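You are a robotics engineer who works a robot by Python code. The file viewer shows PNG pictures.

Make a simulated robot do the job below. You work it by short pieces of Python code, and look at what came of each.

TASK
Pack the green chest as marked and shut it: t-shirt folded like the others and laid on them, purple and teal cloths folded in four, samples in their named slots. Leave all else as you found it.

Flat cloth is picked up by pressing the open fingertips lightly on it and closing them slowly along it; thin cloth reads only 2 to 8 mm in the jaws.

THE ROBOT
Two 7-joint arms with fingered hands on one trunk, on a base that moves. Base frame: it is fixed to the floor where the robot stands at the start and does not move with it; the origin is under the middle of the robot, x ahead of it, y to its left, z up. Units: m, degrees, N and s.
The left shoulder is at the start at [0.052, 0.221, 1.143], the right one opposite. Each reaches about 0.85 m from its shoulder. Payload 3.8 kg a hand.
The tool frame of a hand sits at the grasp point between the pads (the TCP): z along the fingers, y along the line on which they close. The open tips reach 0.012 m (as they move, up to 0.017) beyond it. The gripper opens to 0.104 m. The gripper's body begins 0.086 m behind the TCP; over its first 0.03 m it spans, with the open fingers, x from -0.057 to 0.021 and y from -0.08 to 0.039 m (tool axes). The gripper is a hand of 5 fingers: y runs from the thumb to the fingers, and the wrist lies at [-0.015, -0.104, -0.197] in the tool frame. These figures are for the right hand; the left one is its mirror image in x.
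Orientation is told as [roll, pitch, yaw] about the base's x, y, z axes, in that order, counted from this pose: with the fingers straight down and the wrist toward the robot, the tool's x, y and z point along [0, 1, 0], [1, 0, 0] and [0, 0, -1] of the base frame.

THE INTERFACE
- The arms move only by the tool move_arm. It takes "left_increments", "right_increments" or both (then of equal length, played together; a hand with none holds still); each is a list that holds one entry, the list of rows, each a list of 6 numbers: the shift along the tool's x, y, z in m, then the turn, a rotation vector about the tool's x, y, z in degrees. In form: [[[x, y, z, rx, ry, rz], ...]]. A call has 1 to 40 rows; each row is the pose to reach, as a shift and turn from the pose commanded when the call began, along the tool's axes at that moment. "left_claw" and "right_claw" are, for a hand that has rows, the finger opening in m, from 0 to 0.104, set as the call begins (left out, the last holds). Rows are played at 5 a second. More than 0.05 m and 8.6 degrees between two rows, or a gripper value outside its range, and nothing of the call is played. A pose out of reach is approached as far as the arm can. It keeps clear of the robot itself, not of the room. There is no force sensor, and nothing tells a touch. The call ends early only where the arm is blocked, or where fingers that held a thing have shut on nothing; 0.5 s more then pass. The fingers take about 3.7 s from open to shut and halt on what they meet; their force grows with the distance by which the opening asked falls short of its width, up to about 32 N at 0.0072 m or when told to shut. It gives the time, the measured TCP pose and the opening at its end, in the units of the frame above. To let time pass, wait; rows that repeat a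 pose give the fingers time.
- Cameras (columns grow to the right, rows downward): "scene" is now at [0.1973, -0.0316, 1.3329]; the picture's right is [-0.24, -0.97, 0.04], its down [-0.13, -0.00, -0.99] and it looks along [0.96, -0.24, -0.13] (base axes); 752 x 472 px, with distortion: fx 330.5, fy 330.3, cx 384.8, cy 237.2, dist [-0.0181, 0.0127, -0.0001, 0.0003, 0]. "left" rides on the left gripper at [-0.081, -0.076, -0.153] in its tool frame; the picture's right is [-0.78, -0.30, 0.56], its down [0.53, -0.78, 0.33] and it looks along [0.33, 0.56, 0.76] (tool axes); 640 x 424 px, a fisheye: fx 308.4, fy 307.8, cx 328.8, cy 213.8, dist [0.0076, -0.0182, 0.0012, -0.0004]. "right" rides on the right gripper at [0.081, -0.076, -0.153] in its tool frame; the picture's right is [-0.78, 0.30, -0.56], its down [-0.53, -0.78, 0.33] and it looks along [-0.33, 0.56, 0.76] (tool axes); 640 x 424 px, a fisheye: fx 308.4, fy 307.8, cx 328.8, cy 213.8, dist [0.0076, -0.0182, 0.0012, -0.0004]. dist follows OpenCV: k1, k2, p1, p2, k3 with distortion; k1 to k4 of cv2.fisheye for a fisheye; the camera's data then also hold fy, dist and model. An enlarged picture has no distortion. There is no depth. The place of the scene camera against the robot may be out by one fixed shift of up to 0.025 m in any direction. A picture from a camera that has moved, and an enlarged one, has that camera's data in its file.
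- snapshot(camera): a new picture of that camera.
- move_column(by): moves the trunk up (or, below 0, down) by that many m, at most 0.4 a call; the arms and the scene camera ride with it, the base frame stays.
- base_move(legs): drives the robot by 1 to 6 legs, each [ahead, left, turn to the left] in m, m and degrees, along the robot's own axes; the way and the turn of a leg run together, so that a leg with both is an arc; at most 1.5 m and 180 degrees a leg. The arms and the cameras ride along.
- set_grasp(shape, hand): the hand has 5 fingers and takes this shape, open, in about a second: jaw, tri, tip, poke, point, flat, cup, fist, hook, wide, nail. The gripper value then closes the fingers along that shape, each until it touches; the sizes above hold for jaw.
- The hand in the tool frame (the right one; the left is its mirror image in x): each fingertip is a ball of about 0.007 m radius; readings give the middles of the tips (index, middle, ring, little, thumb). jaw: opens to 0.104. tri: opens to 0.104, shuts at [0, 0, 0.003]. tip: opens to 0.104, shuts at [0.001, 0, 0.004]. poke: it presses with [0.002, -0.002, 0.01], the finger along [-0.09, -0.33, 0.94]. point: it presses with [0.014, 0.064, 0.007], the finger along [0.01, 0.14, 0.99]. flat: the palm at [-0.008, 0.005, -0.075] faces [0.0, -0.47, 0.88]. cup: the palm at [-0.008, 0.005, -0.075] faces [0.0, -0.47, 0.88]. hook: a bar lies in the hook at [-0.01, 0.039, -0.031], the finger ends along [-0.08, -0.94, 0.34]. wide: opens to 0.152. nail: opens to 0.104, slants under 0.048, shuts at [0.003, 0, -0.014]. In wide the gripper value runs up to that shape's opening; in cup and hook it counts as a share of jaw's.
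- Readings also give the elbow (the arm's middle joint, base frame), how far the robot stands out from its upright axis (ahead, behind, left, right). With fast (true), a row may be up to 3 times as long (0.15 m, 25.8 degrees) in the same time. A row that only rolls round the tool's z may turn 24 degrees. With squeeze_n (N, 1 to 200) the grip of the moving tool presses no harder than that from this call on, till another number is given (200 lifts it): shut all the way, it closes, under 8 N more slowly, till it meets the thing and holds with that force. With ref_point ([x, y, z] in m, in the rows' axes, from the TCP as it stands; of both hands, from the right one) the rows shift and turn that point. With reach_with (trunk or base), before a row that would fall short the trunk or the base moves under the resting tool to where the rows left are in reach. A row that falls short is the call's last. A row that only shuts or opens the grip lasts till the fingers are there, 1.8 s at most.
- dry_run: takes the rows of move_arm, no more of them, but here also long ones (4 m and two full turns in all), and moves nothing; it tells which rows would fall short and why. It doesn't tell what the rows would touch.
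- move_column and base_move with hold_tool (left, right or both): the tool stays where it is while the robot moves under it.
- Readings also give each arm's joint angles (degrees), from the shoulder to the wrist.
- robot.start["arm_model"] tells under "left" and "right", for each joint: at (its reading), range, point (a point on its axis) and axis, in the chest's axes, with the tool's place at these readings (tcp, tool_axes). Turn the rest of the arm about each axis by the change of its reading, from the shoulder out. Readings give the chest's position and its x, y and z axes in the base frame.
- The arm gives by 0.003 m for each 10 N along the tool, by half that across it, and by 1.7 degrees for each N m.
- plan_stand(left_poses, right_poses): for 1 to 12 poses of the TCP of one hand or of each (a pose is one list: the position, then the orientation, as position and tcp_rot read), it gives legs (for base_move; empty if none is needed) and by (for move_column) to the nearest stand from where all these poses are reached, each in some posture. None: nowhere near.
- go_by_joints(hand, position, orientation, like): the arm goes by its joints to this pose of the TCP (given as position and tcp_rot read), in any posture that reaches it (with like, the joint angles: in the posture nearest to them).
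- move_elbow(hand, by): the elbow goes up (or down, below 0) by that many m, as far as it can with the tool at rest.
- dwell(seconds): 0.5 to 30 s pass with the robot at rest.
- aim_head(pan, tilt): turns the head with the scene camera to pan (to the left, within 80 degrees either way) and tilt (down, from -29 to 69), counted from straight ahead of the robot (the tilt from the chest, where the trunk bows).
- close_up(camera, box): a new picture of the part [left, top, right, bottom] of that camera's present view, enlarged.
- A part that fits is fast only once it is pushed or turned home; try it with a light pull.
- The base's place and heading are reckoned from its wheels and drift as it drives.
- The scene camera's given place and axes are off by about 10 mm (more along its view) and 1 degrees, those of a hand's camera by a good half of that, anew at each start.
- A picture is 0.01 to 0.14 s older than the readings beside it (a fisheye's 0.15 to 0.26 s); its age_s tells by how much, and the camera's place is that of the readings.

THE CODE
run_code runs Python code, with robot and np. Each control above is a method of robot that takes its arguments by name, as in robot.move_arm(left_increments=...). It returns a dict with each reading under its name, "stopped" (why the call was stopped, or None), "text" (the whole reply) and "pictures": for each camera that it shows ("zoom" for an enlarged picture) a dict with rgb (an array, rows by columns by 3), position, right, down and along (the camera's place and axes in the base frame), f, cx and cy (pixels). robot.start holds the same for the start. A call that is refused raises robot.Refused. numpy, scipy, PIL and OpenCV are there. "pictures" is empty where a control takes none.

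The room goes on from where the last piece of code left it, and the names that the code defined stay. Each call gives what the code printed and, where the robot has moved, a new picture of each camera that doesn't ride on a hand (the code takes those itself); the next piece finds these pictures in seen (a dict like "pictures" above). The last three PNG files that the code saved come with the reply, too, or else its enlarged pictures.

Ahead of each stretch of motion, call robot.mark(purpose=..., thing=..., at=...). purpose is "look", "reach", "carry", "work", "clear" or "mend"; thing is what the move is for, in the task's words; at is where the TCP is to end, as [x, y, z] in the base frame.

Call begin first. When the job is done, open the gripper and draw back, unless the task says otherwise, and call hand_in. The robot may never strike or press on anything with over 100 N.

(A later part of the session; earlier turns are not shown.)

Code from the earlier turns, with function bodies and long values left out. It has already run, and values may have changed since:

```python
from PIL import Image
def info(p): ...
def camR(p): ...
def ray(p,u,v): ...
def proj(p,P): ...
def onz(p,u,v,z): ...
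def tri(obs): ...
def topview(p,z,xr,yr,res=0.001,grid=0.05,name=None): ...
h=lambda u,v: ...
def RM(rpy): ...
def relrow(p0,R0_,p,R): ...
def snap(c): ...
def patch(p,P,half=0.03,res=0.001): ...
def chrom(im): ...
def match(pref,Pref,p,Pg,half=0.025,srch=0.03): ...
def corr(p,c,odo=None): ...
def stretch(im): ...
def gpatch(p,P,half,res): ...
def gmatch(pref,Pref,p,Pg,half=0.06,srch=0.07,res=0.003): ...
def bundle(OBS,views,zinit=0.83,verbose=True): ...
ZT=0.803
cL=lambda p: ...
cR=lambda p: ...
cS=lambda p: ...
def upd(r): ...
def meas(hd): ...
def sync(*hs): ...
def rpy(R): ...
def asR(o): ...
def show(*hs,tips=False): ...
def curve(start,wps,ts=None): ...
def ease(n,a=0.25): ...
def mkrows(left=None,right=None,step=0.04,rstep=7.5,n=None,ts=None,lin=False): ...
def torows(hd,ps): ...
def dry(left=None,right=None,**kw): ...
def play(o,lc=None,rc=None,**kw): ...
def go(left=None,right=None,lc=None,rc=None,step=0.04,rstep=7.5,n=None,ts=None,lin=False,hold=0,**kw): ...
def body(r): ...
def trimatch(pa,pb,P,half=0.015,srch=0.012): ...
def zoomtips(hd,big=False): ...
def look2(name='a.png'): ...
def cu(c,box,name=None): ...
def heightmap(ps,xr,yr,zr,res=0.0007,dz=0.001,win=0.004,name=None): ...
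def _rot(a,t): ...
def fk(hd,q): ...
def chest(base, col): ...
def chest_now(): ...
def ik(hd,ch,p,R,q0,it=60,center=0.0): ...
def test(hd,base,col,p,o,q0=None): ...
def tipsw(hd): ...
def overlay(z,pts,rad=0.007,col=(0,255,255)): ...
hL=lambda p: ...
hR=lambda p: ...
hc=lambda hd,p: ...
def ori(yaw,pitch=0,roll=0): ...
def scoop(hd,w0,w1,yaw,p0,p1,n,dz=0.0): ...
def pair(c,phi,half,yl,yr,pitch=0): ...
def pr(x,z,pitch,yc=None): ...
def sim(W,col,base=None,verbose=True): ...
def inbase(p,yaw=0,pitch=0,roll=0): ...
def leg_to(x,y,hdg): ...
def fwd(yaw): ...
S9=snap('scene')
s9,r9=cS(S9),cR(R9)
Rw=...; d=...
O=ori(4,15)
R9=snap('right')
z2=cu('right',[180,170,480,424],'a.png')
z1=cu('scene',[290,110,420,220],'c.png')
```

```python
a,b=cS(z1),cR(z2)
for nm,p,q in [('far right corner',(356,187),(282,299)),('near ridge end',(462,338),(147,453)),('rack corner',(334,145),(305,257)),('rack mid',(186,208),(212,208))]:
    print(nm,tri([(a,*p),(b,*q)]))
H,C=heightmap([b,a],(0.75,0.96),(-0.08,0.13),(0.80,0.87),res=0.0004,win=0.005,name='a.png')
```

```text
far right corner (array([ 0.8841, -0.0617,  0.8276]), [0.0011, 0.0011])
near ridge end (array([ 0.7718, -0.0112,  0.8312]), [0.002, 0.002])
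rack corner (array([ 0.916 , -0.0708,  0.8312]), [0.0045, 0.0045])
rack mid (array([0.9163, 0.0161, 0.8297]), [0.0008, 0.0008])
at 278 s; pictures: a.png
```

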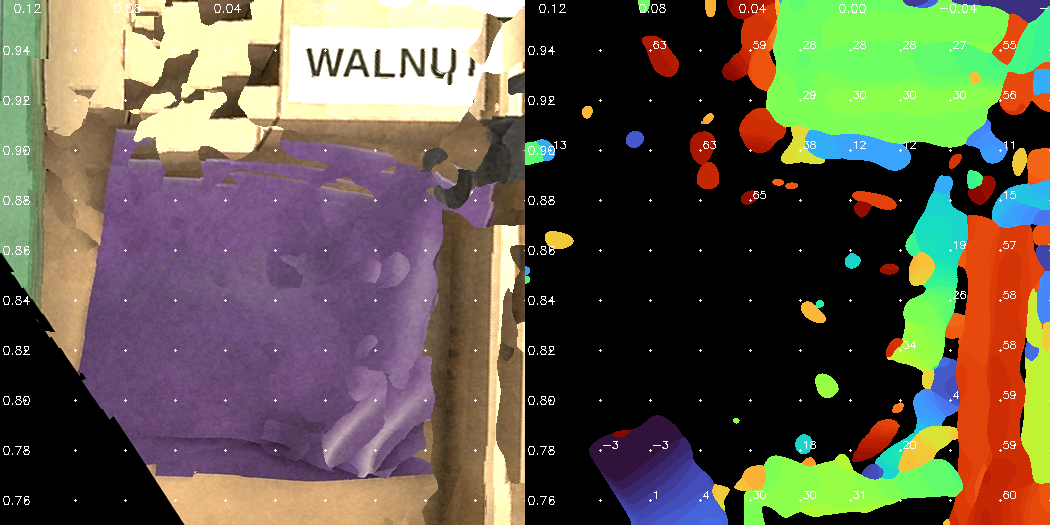

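```python
robot.mark(purpose="reach", thing="teal cloth", at=[1.155,0.575,0.813])
OT=ori(-4,-0.8); dx=0.072
Lw=[([1.155-dx,0.577,0.90],OT)]; Rw=[([0.92,0.16,1.01],ori(-2,0)),([1.0,0.30,0.96],OT),([1.141-dx,0.355,0.90],OT)]
d=dry(Lw,Rw); print(d); assert d[1]==['every row is in reach']
go(Lw,Rw,lc=0.036,rc=0.036); upd(robot.aim_head(pan=0,tilt=32))
body(robot.base_move(legs=[[dx,0,0.3]])); show()
R9=snap('right');L9=snap('left')
a=topview(hL(L9),ZT+0.001,(0.98,1.34),(0.28,0.66),res=0.0005,grid=0.02);b=topview(hR(R9),ZT+0.001,(0.98,1.34),(0.28,0.66),res=0.0005,grid=0.02)
Image.fromarray(np.hstack([a,b])).save('b.png'); topview(cS(snap('scene')),ZT+0.001,(0.98,1.34),(0.28,0.66),res=0.0005,grid=0.02,name='a.png')
```

```text
(14, ['every row is in reach'])
base [0.4193, 0.468, 0.1] chest [0.4483, 0.4688, 1.1099] bow 11.1 travel [-0.185, 0.272] out [0.79, 0.38, 0.36, 0.38]
left [1.154  0.5824 0.8977] [ 0.1 -0.7 -3.3] w 0.0352 err mm [0. 0. 0.] J [80.7, 16.0, -50.8, 59.5, 37.3, -72.6, 28.3] elb [0.762, 0.749, 1.02]
right [1.1406 0.3592 0.8981] [ 0.  -0.6 -3.2] w 0.0361 err mm [0. 0. 0.] J [113.4, 21.5, -113.2, 65.0, -102.5, 53.2, -124.1] elb [0.765, 0.1668, 1.151]
at 284 s; pictures: scene, b.png, a.png
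```

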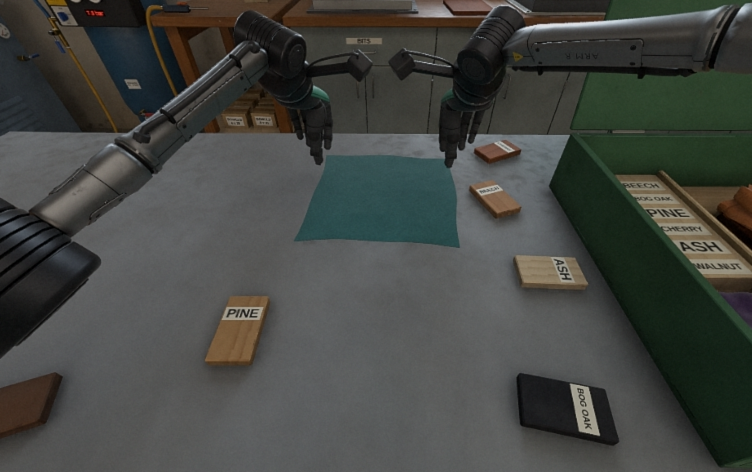

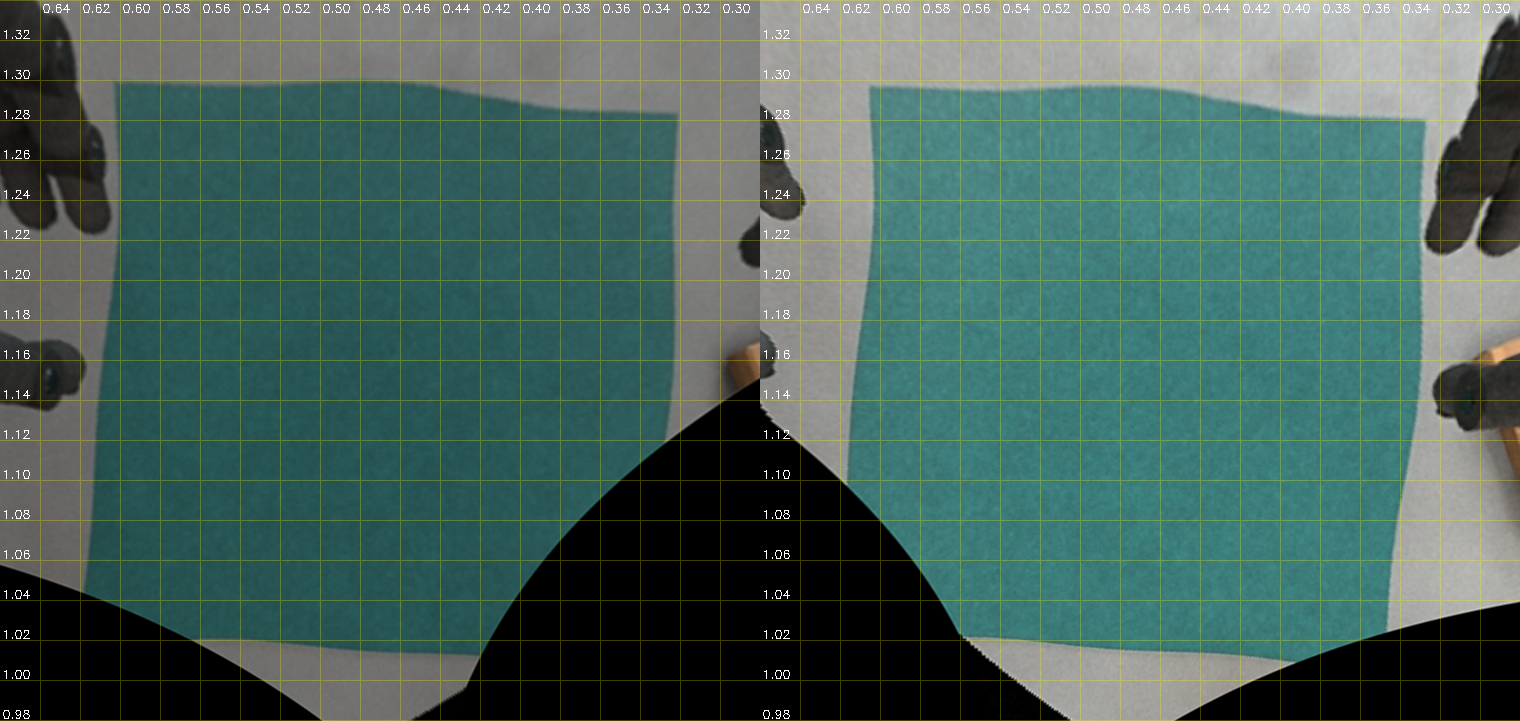

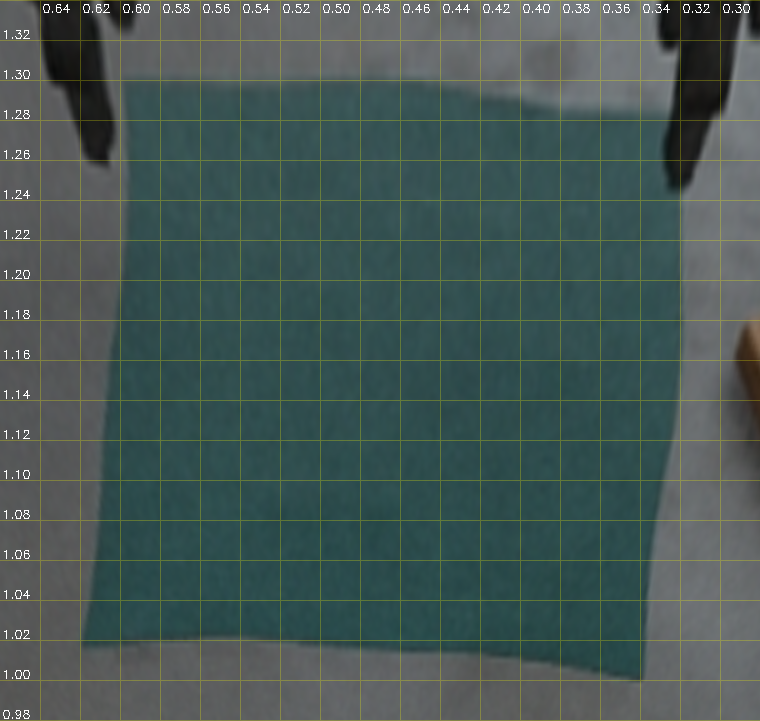

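```python
OT=ori(-4,-0.7); pl=np.array([1.1585,0.580,0.8125]);pr_=np.array([1.1415,0.360,0.8125])
go([(pl+[0,0,0.03],OT),(pl,OT)],[(pr_+[0,0,0.03],OT),(pr_,OT)],step=0.016,hold=1); show(tips=True); look2('a.png')
```

```text
left [1.158  0.5795 0.8177] [ 0.1 -1.  -3.8] w 0.0354 err mm [-0.5 -0.5  5.2] J [74.8, 13.7, -52.0, 53.6, 34.1, -62.8, 27.8] elb [0.7529, 0.7372, 0.991]
   tips [[-0.0057, 0.0244, 0.004], [0.011, 0.0251, 0.0035], [0.0271, 0.0263, 0.0006], [0.0438, 0.0278, -0.0118], [-0.0001, -0.0258, 0.0027]]
right [1.1405 0.3599 0.8152] [ 0.  -0.6 -3.7] w 0.0361 err mm [-1.  -0.1  2.7] J [105.3, 18.9, -116.0, 61.0, -108.2, 46.6, -119.0] elb [0.7722, 0.1789, 1.111]
   tips [[0.0064, 0.0243, 0.0039], [-0.0114, 0.025, 0.0037], [-0.027, 0.026, -0.0005], [-0.0431, 0.0277, -0.0126], [-0.0003, -0.0253, 0.0031]]
at 286 s; pictures: scene, a.png
```

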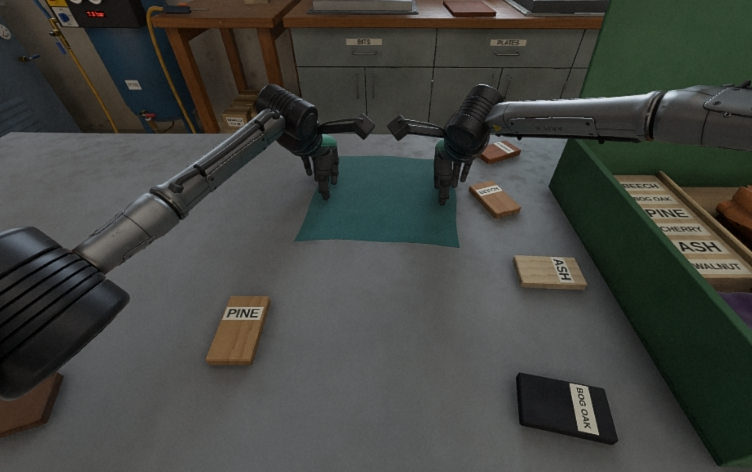

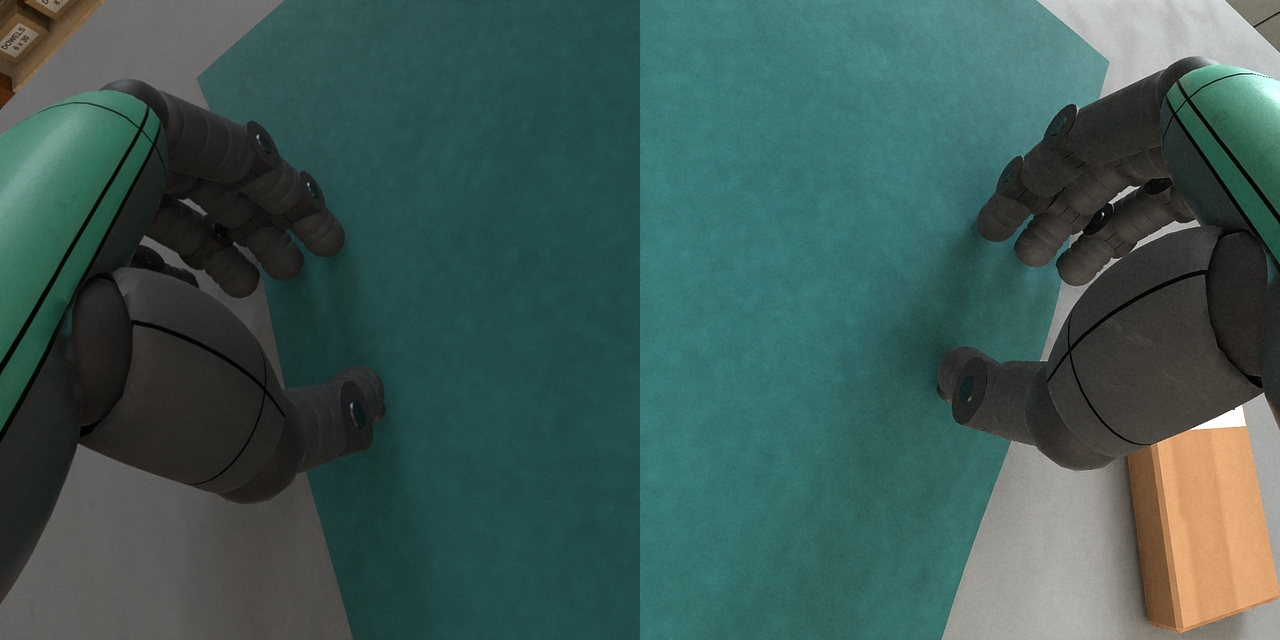

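```python
pl[2]=0.812; pr_[2]=0.8098
go([(pl,OT)],[(pr_,OT)],n=1); show()
f=fwd(-4)*0.018
go([(pl-f,OT)],[(pr_-f,OT)],n=7,lin=True,hold=2,lc=0,rc=0,squeeze_n=10); show(tips=True); look2('b.png')
robot.mark(purpose="work", thing="teal cloth", at=[0.86,0.54,0.825])
go([(pl-f+[0,0,0.025],OT)],[(pr_-f+[0,0,0.027],OT)],step=0.01); show(tips=True); look2('c.png')
```

```text
left [1.1576 0.5795 0.8175] [ 0.1 -0.9 -3.8] w 0.037 err mm [-0.9 -0.5  5.5] J [74.8, 13.7, -52.0, 53.4, 34.2, -62.8, 27.7] elb [0.7529, 0.7372, 0.991]
right [1.1404 0.3599 0.8152] [ 0.1 -0.6 -3.7] w 0.0366 err mm [-1.1 -0.1  5.4] J [105.3, 18.8, -116.0, 60.9, -108.2, 46.6, -119.0] elb [0.7722, 0.1789, 1.111]
left [1.1393 0.5799 0.8182] [ 0.1 -1.1 -3.9] w 0.0 err mm [-1.2 -1.4  6.2] J [71.9, 17.3, -51.9, 62.0, 33.2, -65.7, 30.6] elb [0.7441, 0.7549, 0.979]
   tips [[-0.0073, 0.001, 0.0049], [0.0116, 0.0016, 0.0043], [0.0272, -0.0004, -0.0004], [0.0434, 0.0012, -0.0126], [-0.0005, -0.0073, 0.0041]]
right [1.1231 0.3622 0.8156] [ 0.3 -0.9 -4.1] w 0.0 err mm [-0.4  0.9  5.8] J [107.0, 21.5, -117.0, 68.0, -111.6, 47.6, -113.2] elb [0.768, 0.1658, 1.1179]
   tips [[0.0086, 0.0026, 0.0043], [-0.0121, 0.002, 0.0041], [-0.0268, -0.0003, 0.0009], [-0.0426, 0.002, -0.0117], [0.0, -0.0091, 0.0028]]
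left [1.1401 0.5814 0.838 ] [ 0.1 -0.8 -3.9] w 0.0 err mm [-0.4  0.1  1. ] J [73.3, 17.7, -51.0, 63.4, 34.0, -68.3, 30.2] elb [0.747, 0.7571, 0.986]
   tips [[-0.0073, 0.001, 0.0049], [0.01, -0.0009, 0.0041], [0.0272, -0.0004, -0.0004], [0.0434, 0.0012, -0.0126], [0.001, -0.0039, 0.003]]
right [1.1228 0.361  0.8385] [ 0.1 -0.7 -4.2] w 0.0 err mm [-0.7 -0.3  1.7] J [109.4, 22.7, -116.1, 69.9, -110.1, 49.8, -114.5] elb [0.7661, 0.16, 1.13]
   tips [[0.0063, 0.0029, 0.004], [-0.0122, 0.0011, 0.0044], [-0.0268, -0.0003, 0.0009], [-0.0426, 0.002, -0.0117], [-0.0005, -0.0075, 0.0026]]
at 291 s; pictures: scene, b.png, c.png
```

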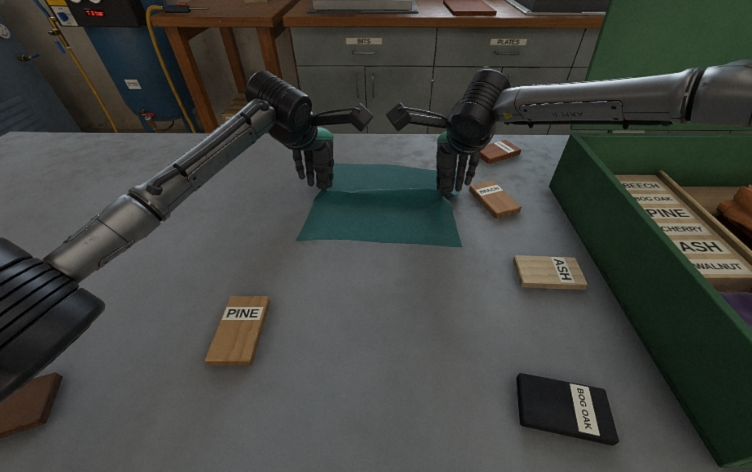

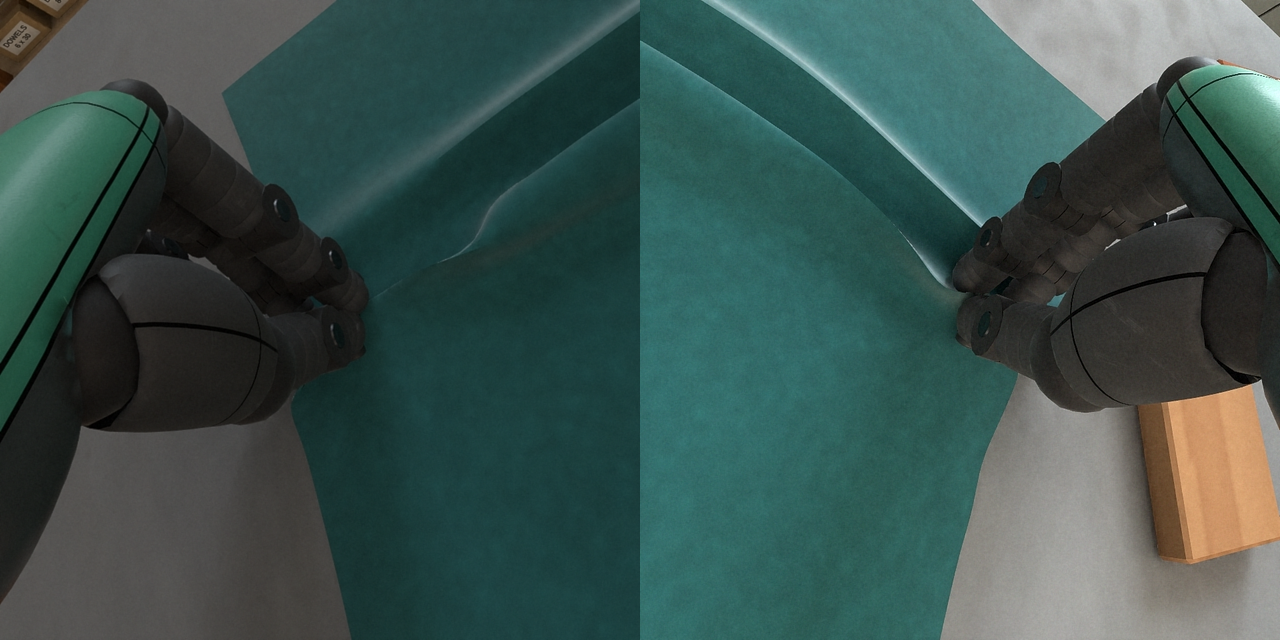

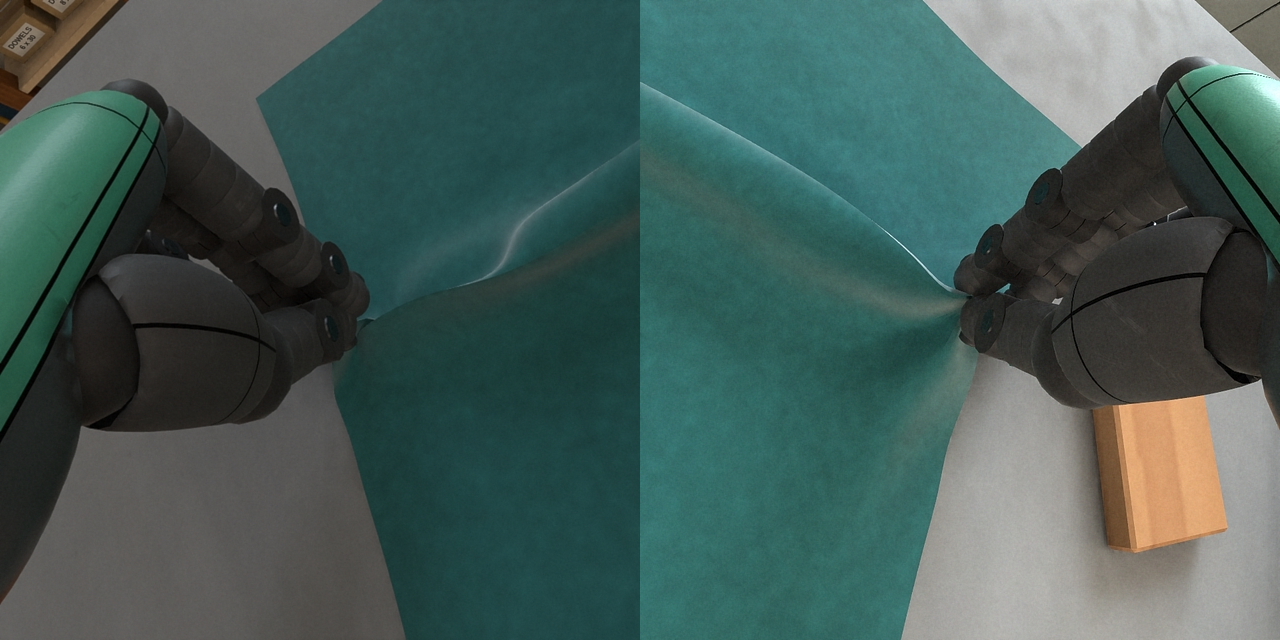

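```python
z=cu('scene',[285,150,385,230],'a.png'); z=cu('scene',[400,150,500,230],'c.png'); L9=snap('left'); R9=snap('right')
a=topview(hL(L9),ZT+0.001,(0.98,1.34),(0.28,0.66),res=0.0005,grid=0.02);b=topview(cS(snap('scene')),ZT+0.001,(0.98,1.34),(0.28,0.66),res=0.0005,grid=0.02)
Image.fromarray(np.hstack([a,b])).save('b.png')
```

```text
at 293 s; pictures: a.png, c.png, b.png
```

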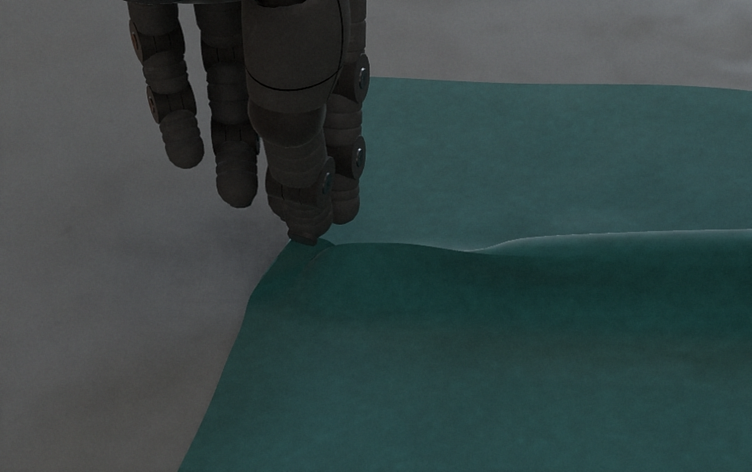

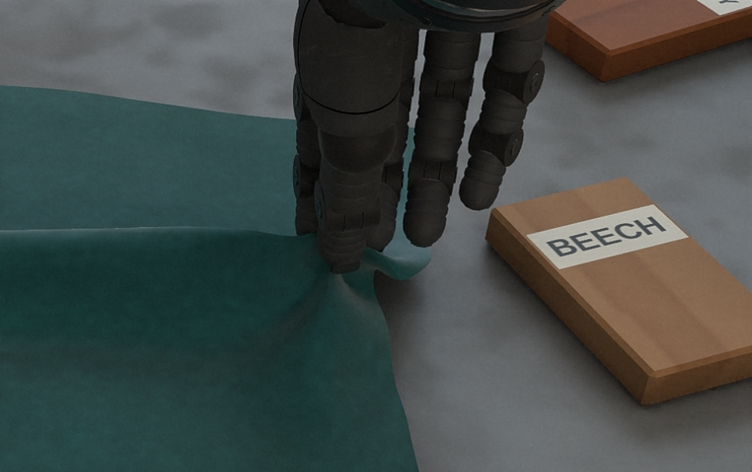

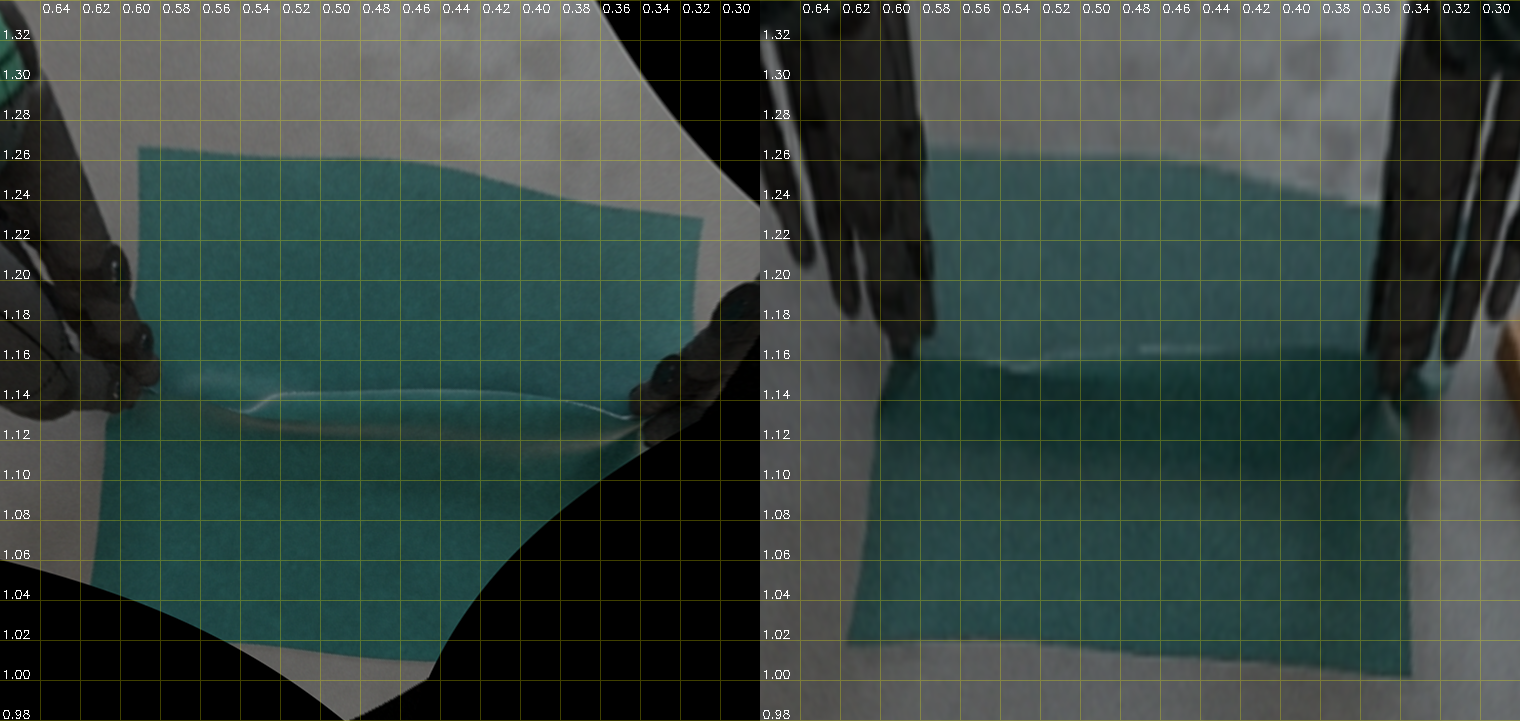

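```python
robot.mark(purpose="mend", thing="teal cloth", at=[1.139,0.576,0.813])
OL=ori(-4,-2); pl=np.array([1.139,0.576,0.8135])
go(left=[(pl+[0,0,0.024],OL)],n=5,lin=True,lc=0.03,hold=1)
go(left=[(pl,OL)],step=0.01,hold=1); show('left'); z1=zoomtips('left')
go(left=[(pl-fwd(-4)*0.004,OL)],n=6,lin=True,lc=0,hold=2,squeeze_n=10); show('left',tips=True); z2=zoomtips('left')
robot.mark(purpose="work", thing="teal cloth", at=[0.86,0.54,0.825])
go(left=[(pl+[0,0,0.032],OL)],step=0.01); show('left',tips=True); z3=zoomtips('left')
Image.fromarray(np.hstack([z1['rgb'],z2['rgb'],z3['rgb']])).save('b.png'); z=cu('scene',[285,140,385,230],'a.png')
```

```text
left [1.1384 0.576  0.8175] [ 0.2 -1.8 -3.9] w 0.0317 err mm [-0.6  0.   4. ] J [71.9, 17.8, -53.2, 63.4, 33.0, -65.2, 32.3] elb [0.7431, 0.7578, 0.9789]
left [1.1358 0.5755 0.8186] [-0.  -2.3 -4. ] w 0.0 err mm [ 0.8 -0.8  5.1] J [71.3, 18.7, -53.1, 65.4, 32.7, -65.5, 33.0] elb [0.741, 0.7622, 0.9761]
   tips [[-0.0051, 0.0052, 0.0044], [0.0109, 0.0032, 0.0053], [0.0275, 0.0006, 0.0008], [0.043, 0.0022, -0.0122], [0.0012, -0.0101, 0.0041]]
left [1.1384 0.5765 0.8459] [ 0.1 -1.9 -3.9] w 0.0 err mm [-0.6  0.5  0.4] J [73.6, 18.4, -51.9, 65.7, 33.9, -68.7, 31.8] elb [0.747, 0.7611, 0.9868]
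   tips [[-0.0051, 0.0052, 0.0044], [0.0109, 0.0032, 0.0053], [0.0275, 0.0006, 0.0008], [0.043, 0.0022, -0.0122], [0.0012, -0.0101, 0.0041]]
at 301 s; pictures: scene, b.png, a.png
```

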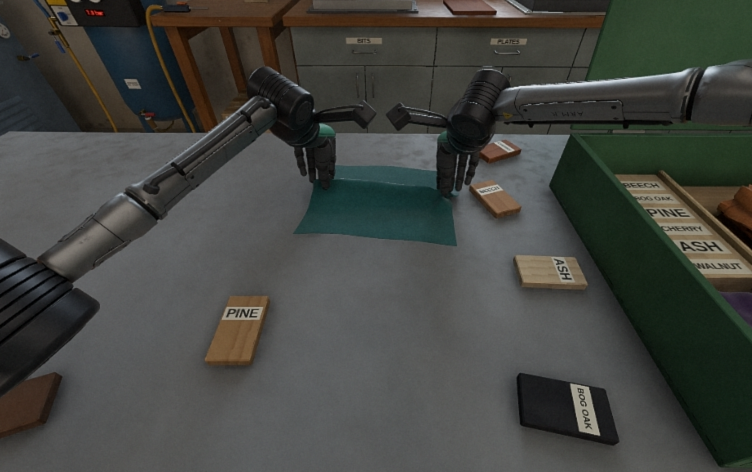

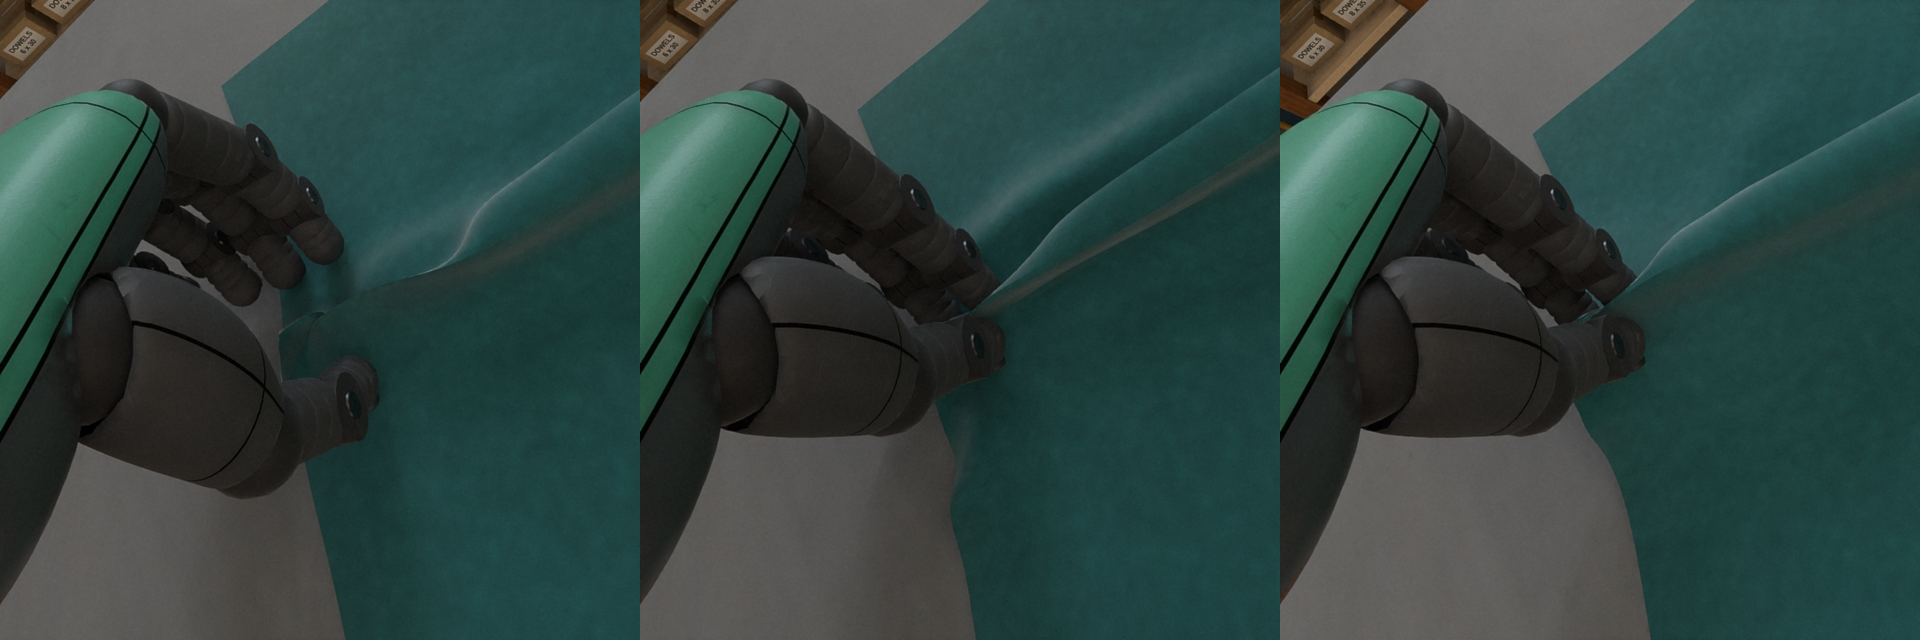

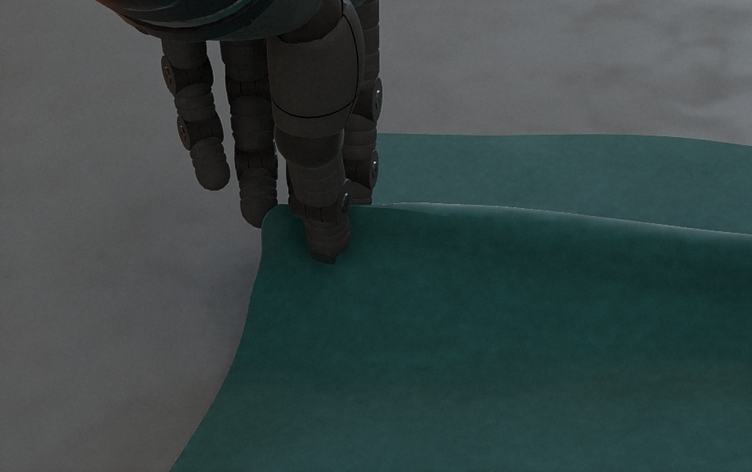

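```python
sync()
def pr2(c,phi,pitch,off):
    a,b=pair(c,phi,0.1085,phi-90,phi-90,pitch); return (a[0]+np.array(off)/2,a[1]),(b[0]-np.array(off)/2,b[1])
W=[pr2([1.128,0.468,0.90],86,-2,[0,0,-0.014]),pr2([1.10,0.458,0.955],88,-4,[0,0,-0.014]),pr2([1.04,0.445,0.962],90,-6,[0,0,-0.014])]
go([w[0] for w in W],[w[1] for w in W],step=0.018,hold=1); show(); z=cu('scene',[250,90,530,300],'a.png')
W=[pr2([1.01,0.44,0.935],90,-8,[0.002,0,-0.013]),pr2([0.965,0.44,0.905],90,-12,[0.005,0,-0.011]),pr2([0.915,0.44,0.862],90,-16,[0.009,0,-0.006]),pr2([0.87,0.44,0.824],90,-18,[0.013,0,0])]
Wc=[pr2([0.852,0.44,0.829],90,-12,[0.013,0,0]),pr2([0.848,0.44,0.875],90,-5,[0.013,0,0])]
d=dry([w[0] for w in W+Wc],[w[1] for w in W+Wc],step=0.016); print(d)
```

```text
left [1.0399 0.5534 0.9549] [-0.1 -5.9  0.1] w 0.0 err mm [-0.1 -0.1 -0.1] J [73.0, 26.4, -49.0, 99.2, 31.6, -91.8, 47.7] elb [0.734, 0.7999, 0.9919]
right [1.0395 0.3363 0.9684] [-0.1 -5.8  0.5] w 0.0 err mm [-0.5 -0.2 -0.6] J [128.0, 41.9, -114.5, 101.8, -111.4, 59.1, -111.9] elb [0.7031, 0.073, 1.1981]
(27, ['right hand would fall short: row 21, 22, 23, 24, 25, 26, 27 (row 21: joint 3, 4 at its end (1 is at the shoulder); short by 0.006 m and 2.0 degrees; the last pose is in reach with the trunk moved by 0.05 m; with reach_with the robot looks for a place from which the rows are in reach)'])
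at 305 s; pictures: scene, a.png
```

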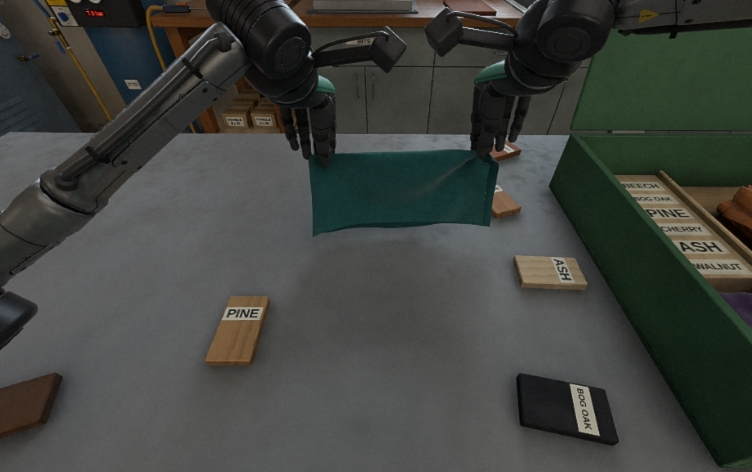

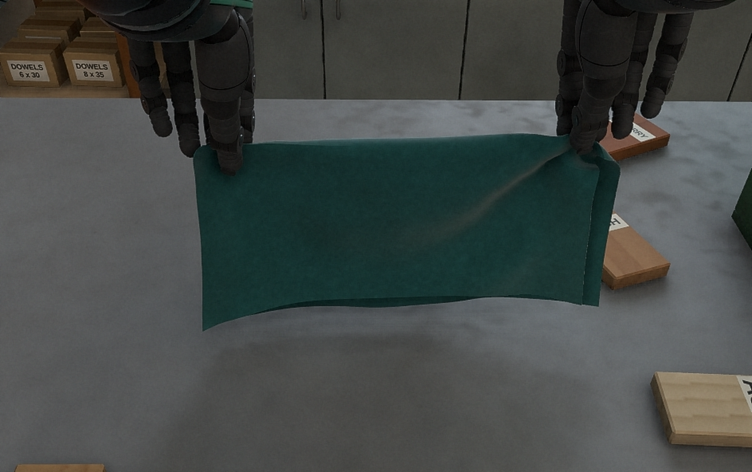

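```python
W=[pr2([1.03,0.44,0.935],90,-7,[0.002,0,-0.013]),pr2([0.99,0.44,0.905],90,-9,[0.005,0,-0.011]),pr2([0.945,0.44,0.862],90,-11,[0.009,0,-0.006]),pr2([0.90,0.44,0.824],90,-12,[0.013,0,0])]
Wc=[pr2([0.883,0.44,0.828],90,-8,[0.013,0,0]),pr2([0.88,0.44,0.872],90,-2,[0.013,0,0])]
d=dry([w[0] for w in W+Wc],[w[1] for w in W+Wc],step=0.016); print(d); assert d[1]==['every row is in reach']
go([w[0] for w in W],[w[1] for w in W],step=0.016); show()
robot.mark(purpose="clear", thing="teal cloth", at=[0.886,0.548,0.872])
go([Wc[0][0]],[Wc[0][1]],n=7,lin=True,lc=0.036,rc=0.036)
go([Wc[1][0]],[Wc[1][1]],step=0.015); show()
R9=snap('right');L9=snap('left'); look2('c.png')
a=topview(hL(L9),ZT+0.002,(0.8,1.08),(0.26,0.64),res=0.0005,grid=0.02);b=topview(hR(R9),ZT+0.002,(0.8,1.08),(0.26,0.64),res=0.0005,grid=0.02)
Image.fromarray(np.hstack([a,b])).save('b.png')
```

```text
(24, ['every row is in reach'])
left [0.9064 0.5475 0.8237] [ -0.2 -12.1  -0.1] w 0.0 err mm [-0.1 -1.  -0.3] J [49.6, 41.2, -60.5, 128.8, 9.3, -87.1, 67.5] elb [0.644, 0.8631, 0.9259]
right [0.8928 0.3312 0.8234] [  0.  -11.7   0.3] w 0.0 err mm [-0.7 -0.3 -0.6] J [115.0, 54.4, -126.5, 135.4, -155.7, 68.2, -77.6] elb [0.6759, 0.025, 1.131]
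left [0.8858 0.5484 0.8716] [-0.2 -2.2 -0.1] w 0.0347 err mm [-0.7 -0.1 -0.4] J [55.7, 37.9, -53.4, 130.2, 26.8, -99.7, 63.4] elb [0.6699, 0.8511, 0.9409]
right [0.8729 0.3308 0.8715] [ 0.1 -2.3  0.3] w 0.0345 err mm [-0.6 -0.7 -0.5] J [124.7, 57.0, -121.7, 137.0, -131.1, 68.2, -89.4] elb [0.659, 0.017, 1.1609]
at 312 s; pictures: scene, c.png, b.png
```

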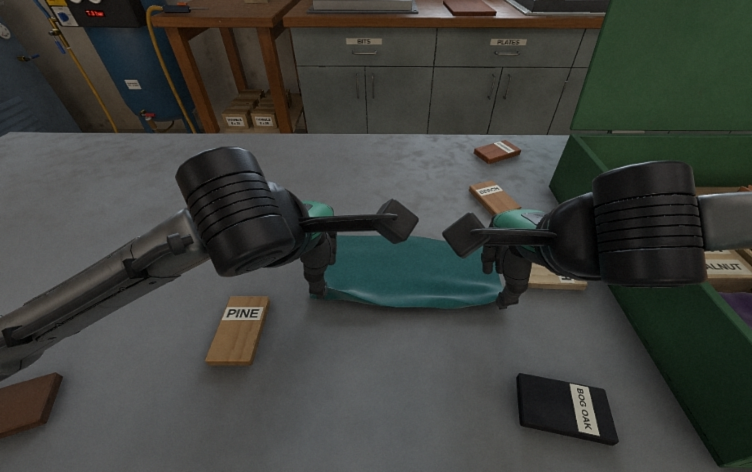

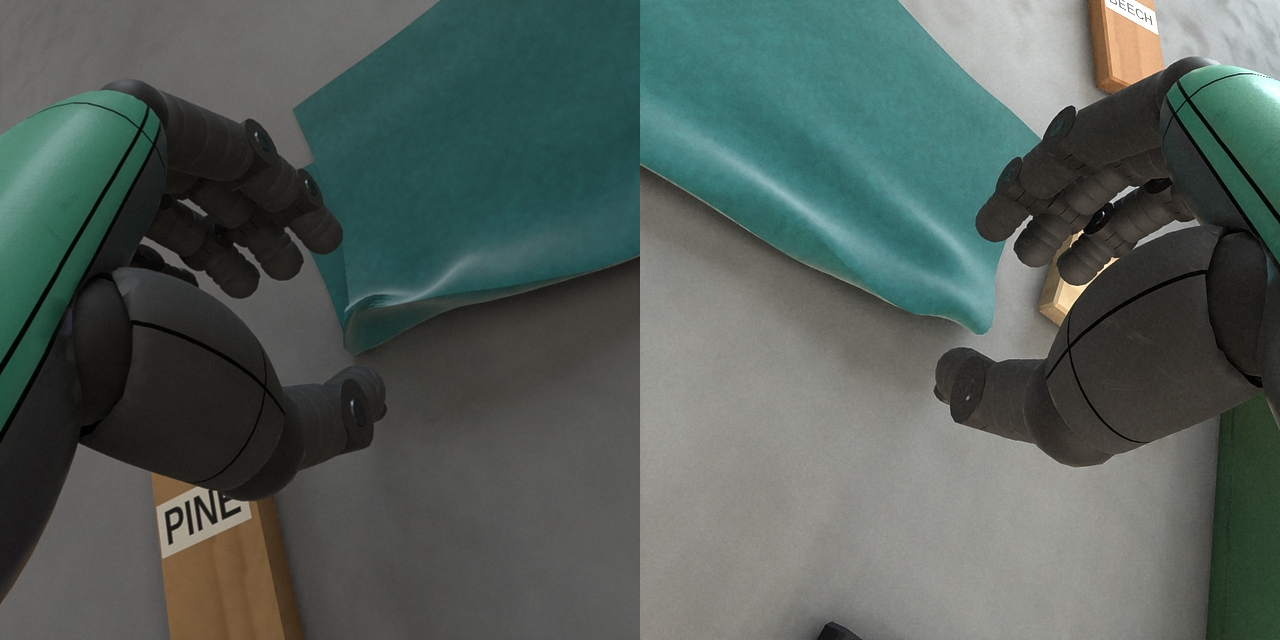

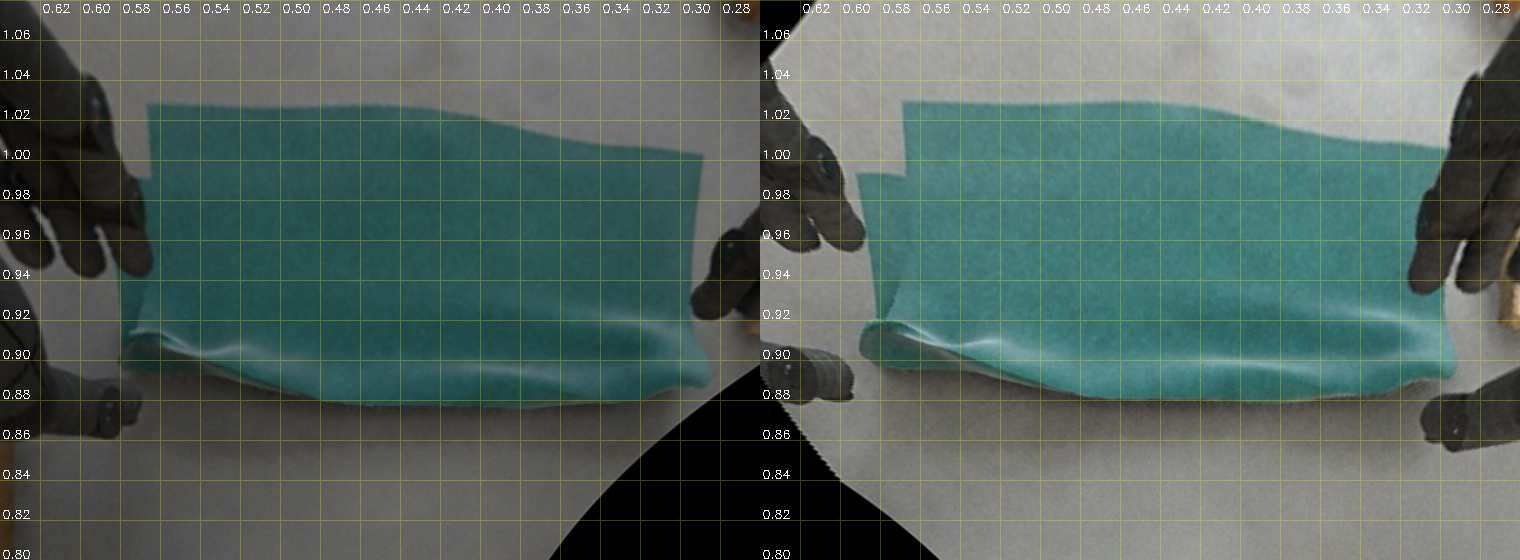

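```python
z1=cu('left',[300,130,640,330]); z2=cu('right',[10,130,350,330])
Image.fromarray(np.vstack([z1['rgb'],z2['rgb']])).save('b.png')
H,C=heightmap([cL(z1),cR(z2)],(0.85,1.05),(0.27,0.61),(0.785,0.845),res=0.0005,win=0.005,name='a.png')
z=cu('scene',[300,220,520,330],'c.png')
```

```text
at 312 s; pictures: b.png, a.png, c.png
```

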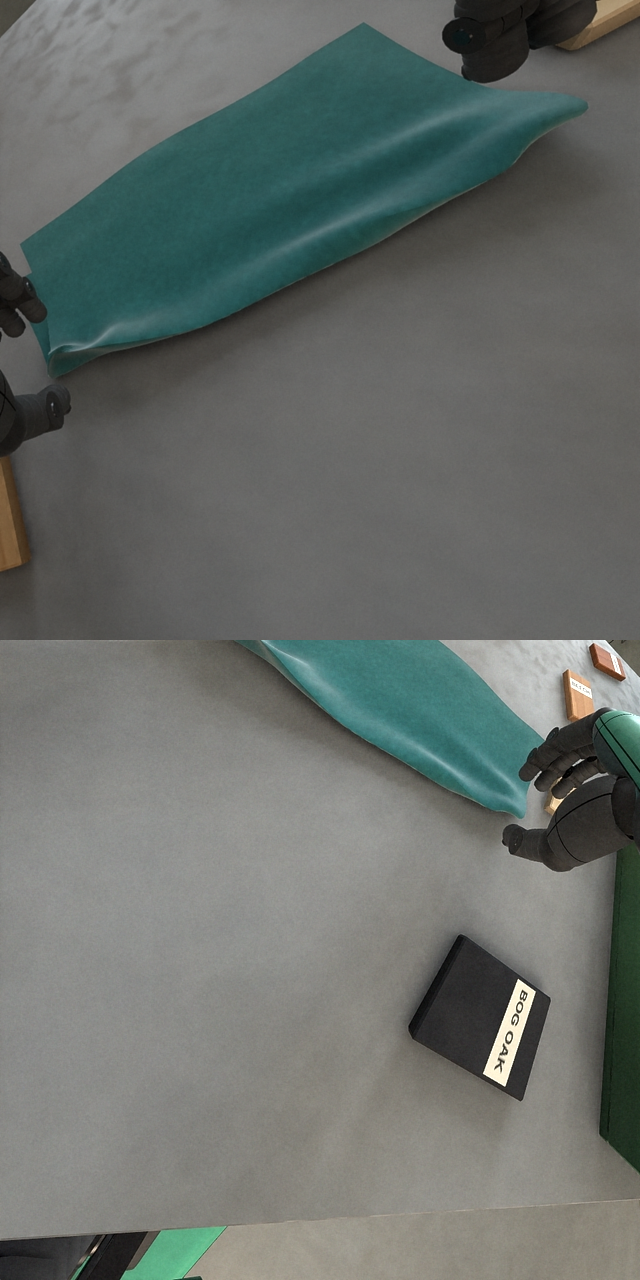

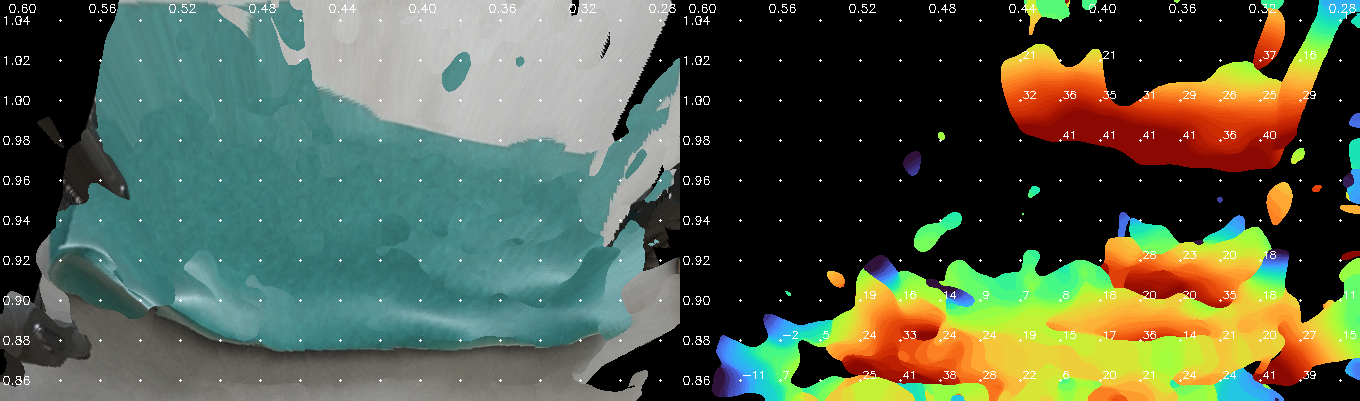

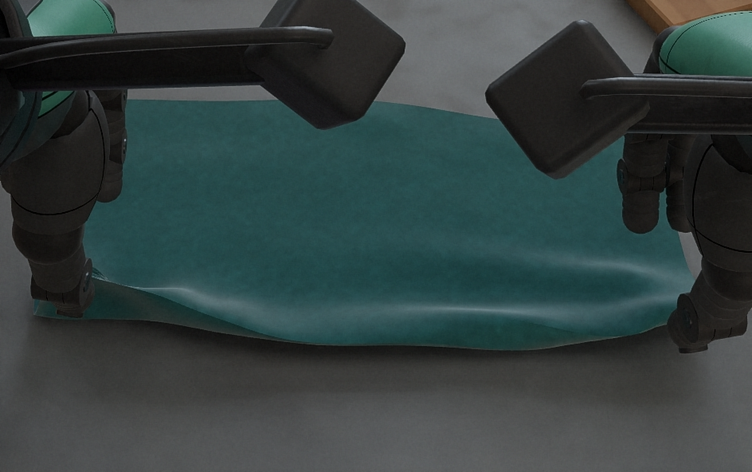

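```python
robot.mark(purpose="mend", thing="teal cloth", at=[0.85,0.55,0.826])
O=ori(0,-2)
pl=np.array([0.903,0.549,0.8195]);pr_=np.array([0.887,0.333,0.8195])
Lw=[([0.88,0.549,0.832],O),([0.86,0.549,0.83],ori(0,-5)),([0.848,0.549,0.824],ori(0,-6))];Rw=[([0.866,0.332,0.832],O),([0.848,0.332,0.83],ori(0,-5)),([0.838,0.332,0.824],ori(0,-6))]
d=dry([(pl,O)]+Lw,[(pr_,O)]+Rw,step=0.012); print(d); assert d[1]==['every row is in reach']
go([(pl+[0,0,0.025],O),(pl,O)],[(pr_+[0,0,0.025],O),(pr_,O)],step=0.014,hold=1); look2('a.png')
go([(pl,O)],[(pr_,O)],n=1,hold=2,lc=0,rc=0,squeeze_n=10); look2('b.png')
go(Lw,Rw,step=0.012); show()
R9=snap('right');L9=snap('left')
a=topview(hL(L9),ZT+0.002,(0.8,1.08),(0.26,0.64),res=0.0005,grid=0.02);b=topview(hR(R9),ZT+0.002,(0.8,1.08),(0.26,0.64),res=0.0005,grid=0.02)
Image.fromarray(np.hstack([a,b])).save('c.png')
```

```text
(16, ['every row is in reach'])
left [0.848  0.549  0.8235] [ 0. -6.  0.] w 0.0 err mm [-0.   0.  -0.5] J [47.5, 42.8, -60.5, 137.0, 13.4, -95.3, 69.3] elb [0.6351, 0.8701, 0.9251]
right [0.8379 0.3313 0.8239] [ 0.1 -5.9  0.3] w 0.0 err mm [-0.1 -0.7 -0.1] J [117.1, 57.4, -127.5, 143.2, -150.0, 71.7, -78.4] elb [0.6629, 0.0149, 1.1339]
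at 318 s; pictures: scene, a.png, b.png, c.png
```

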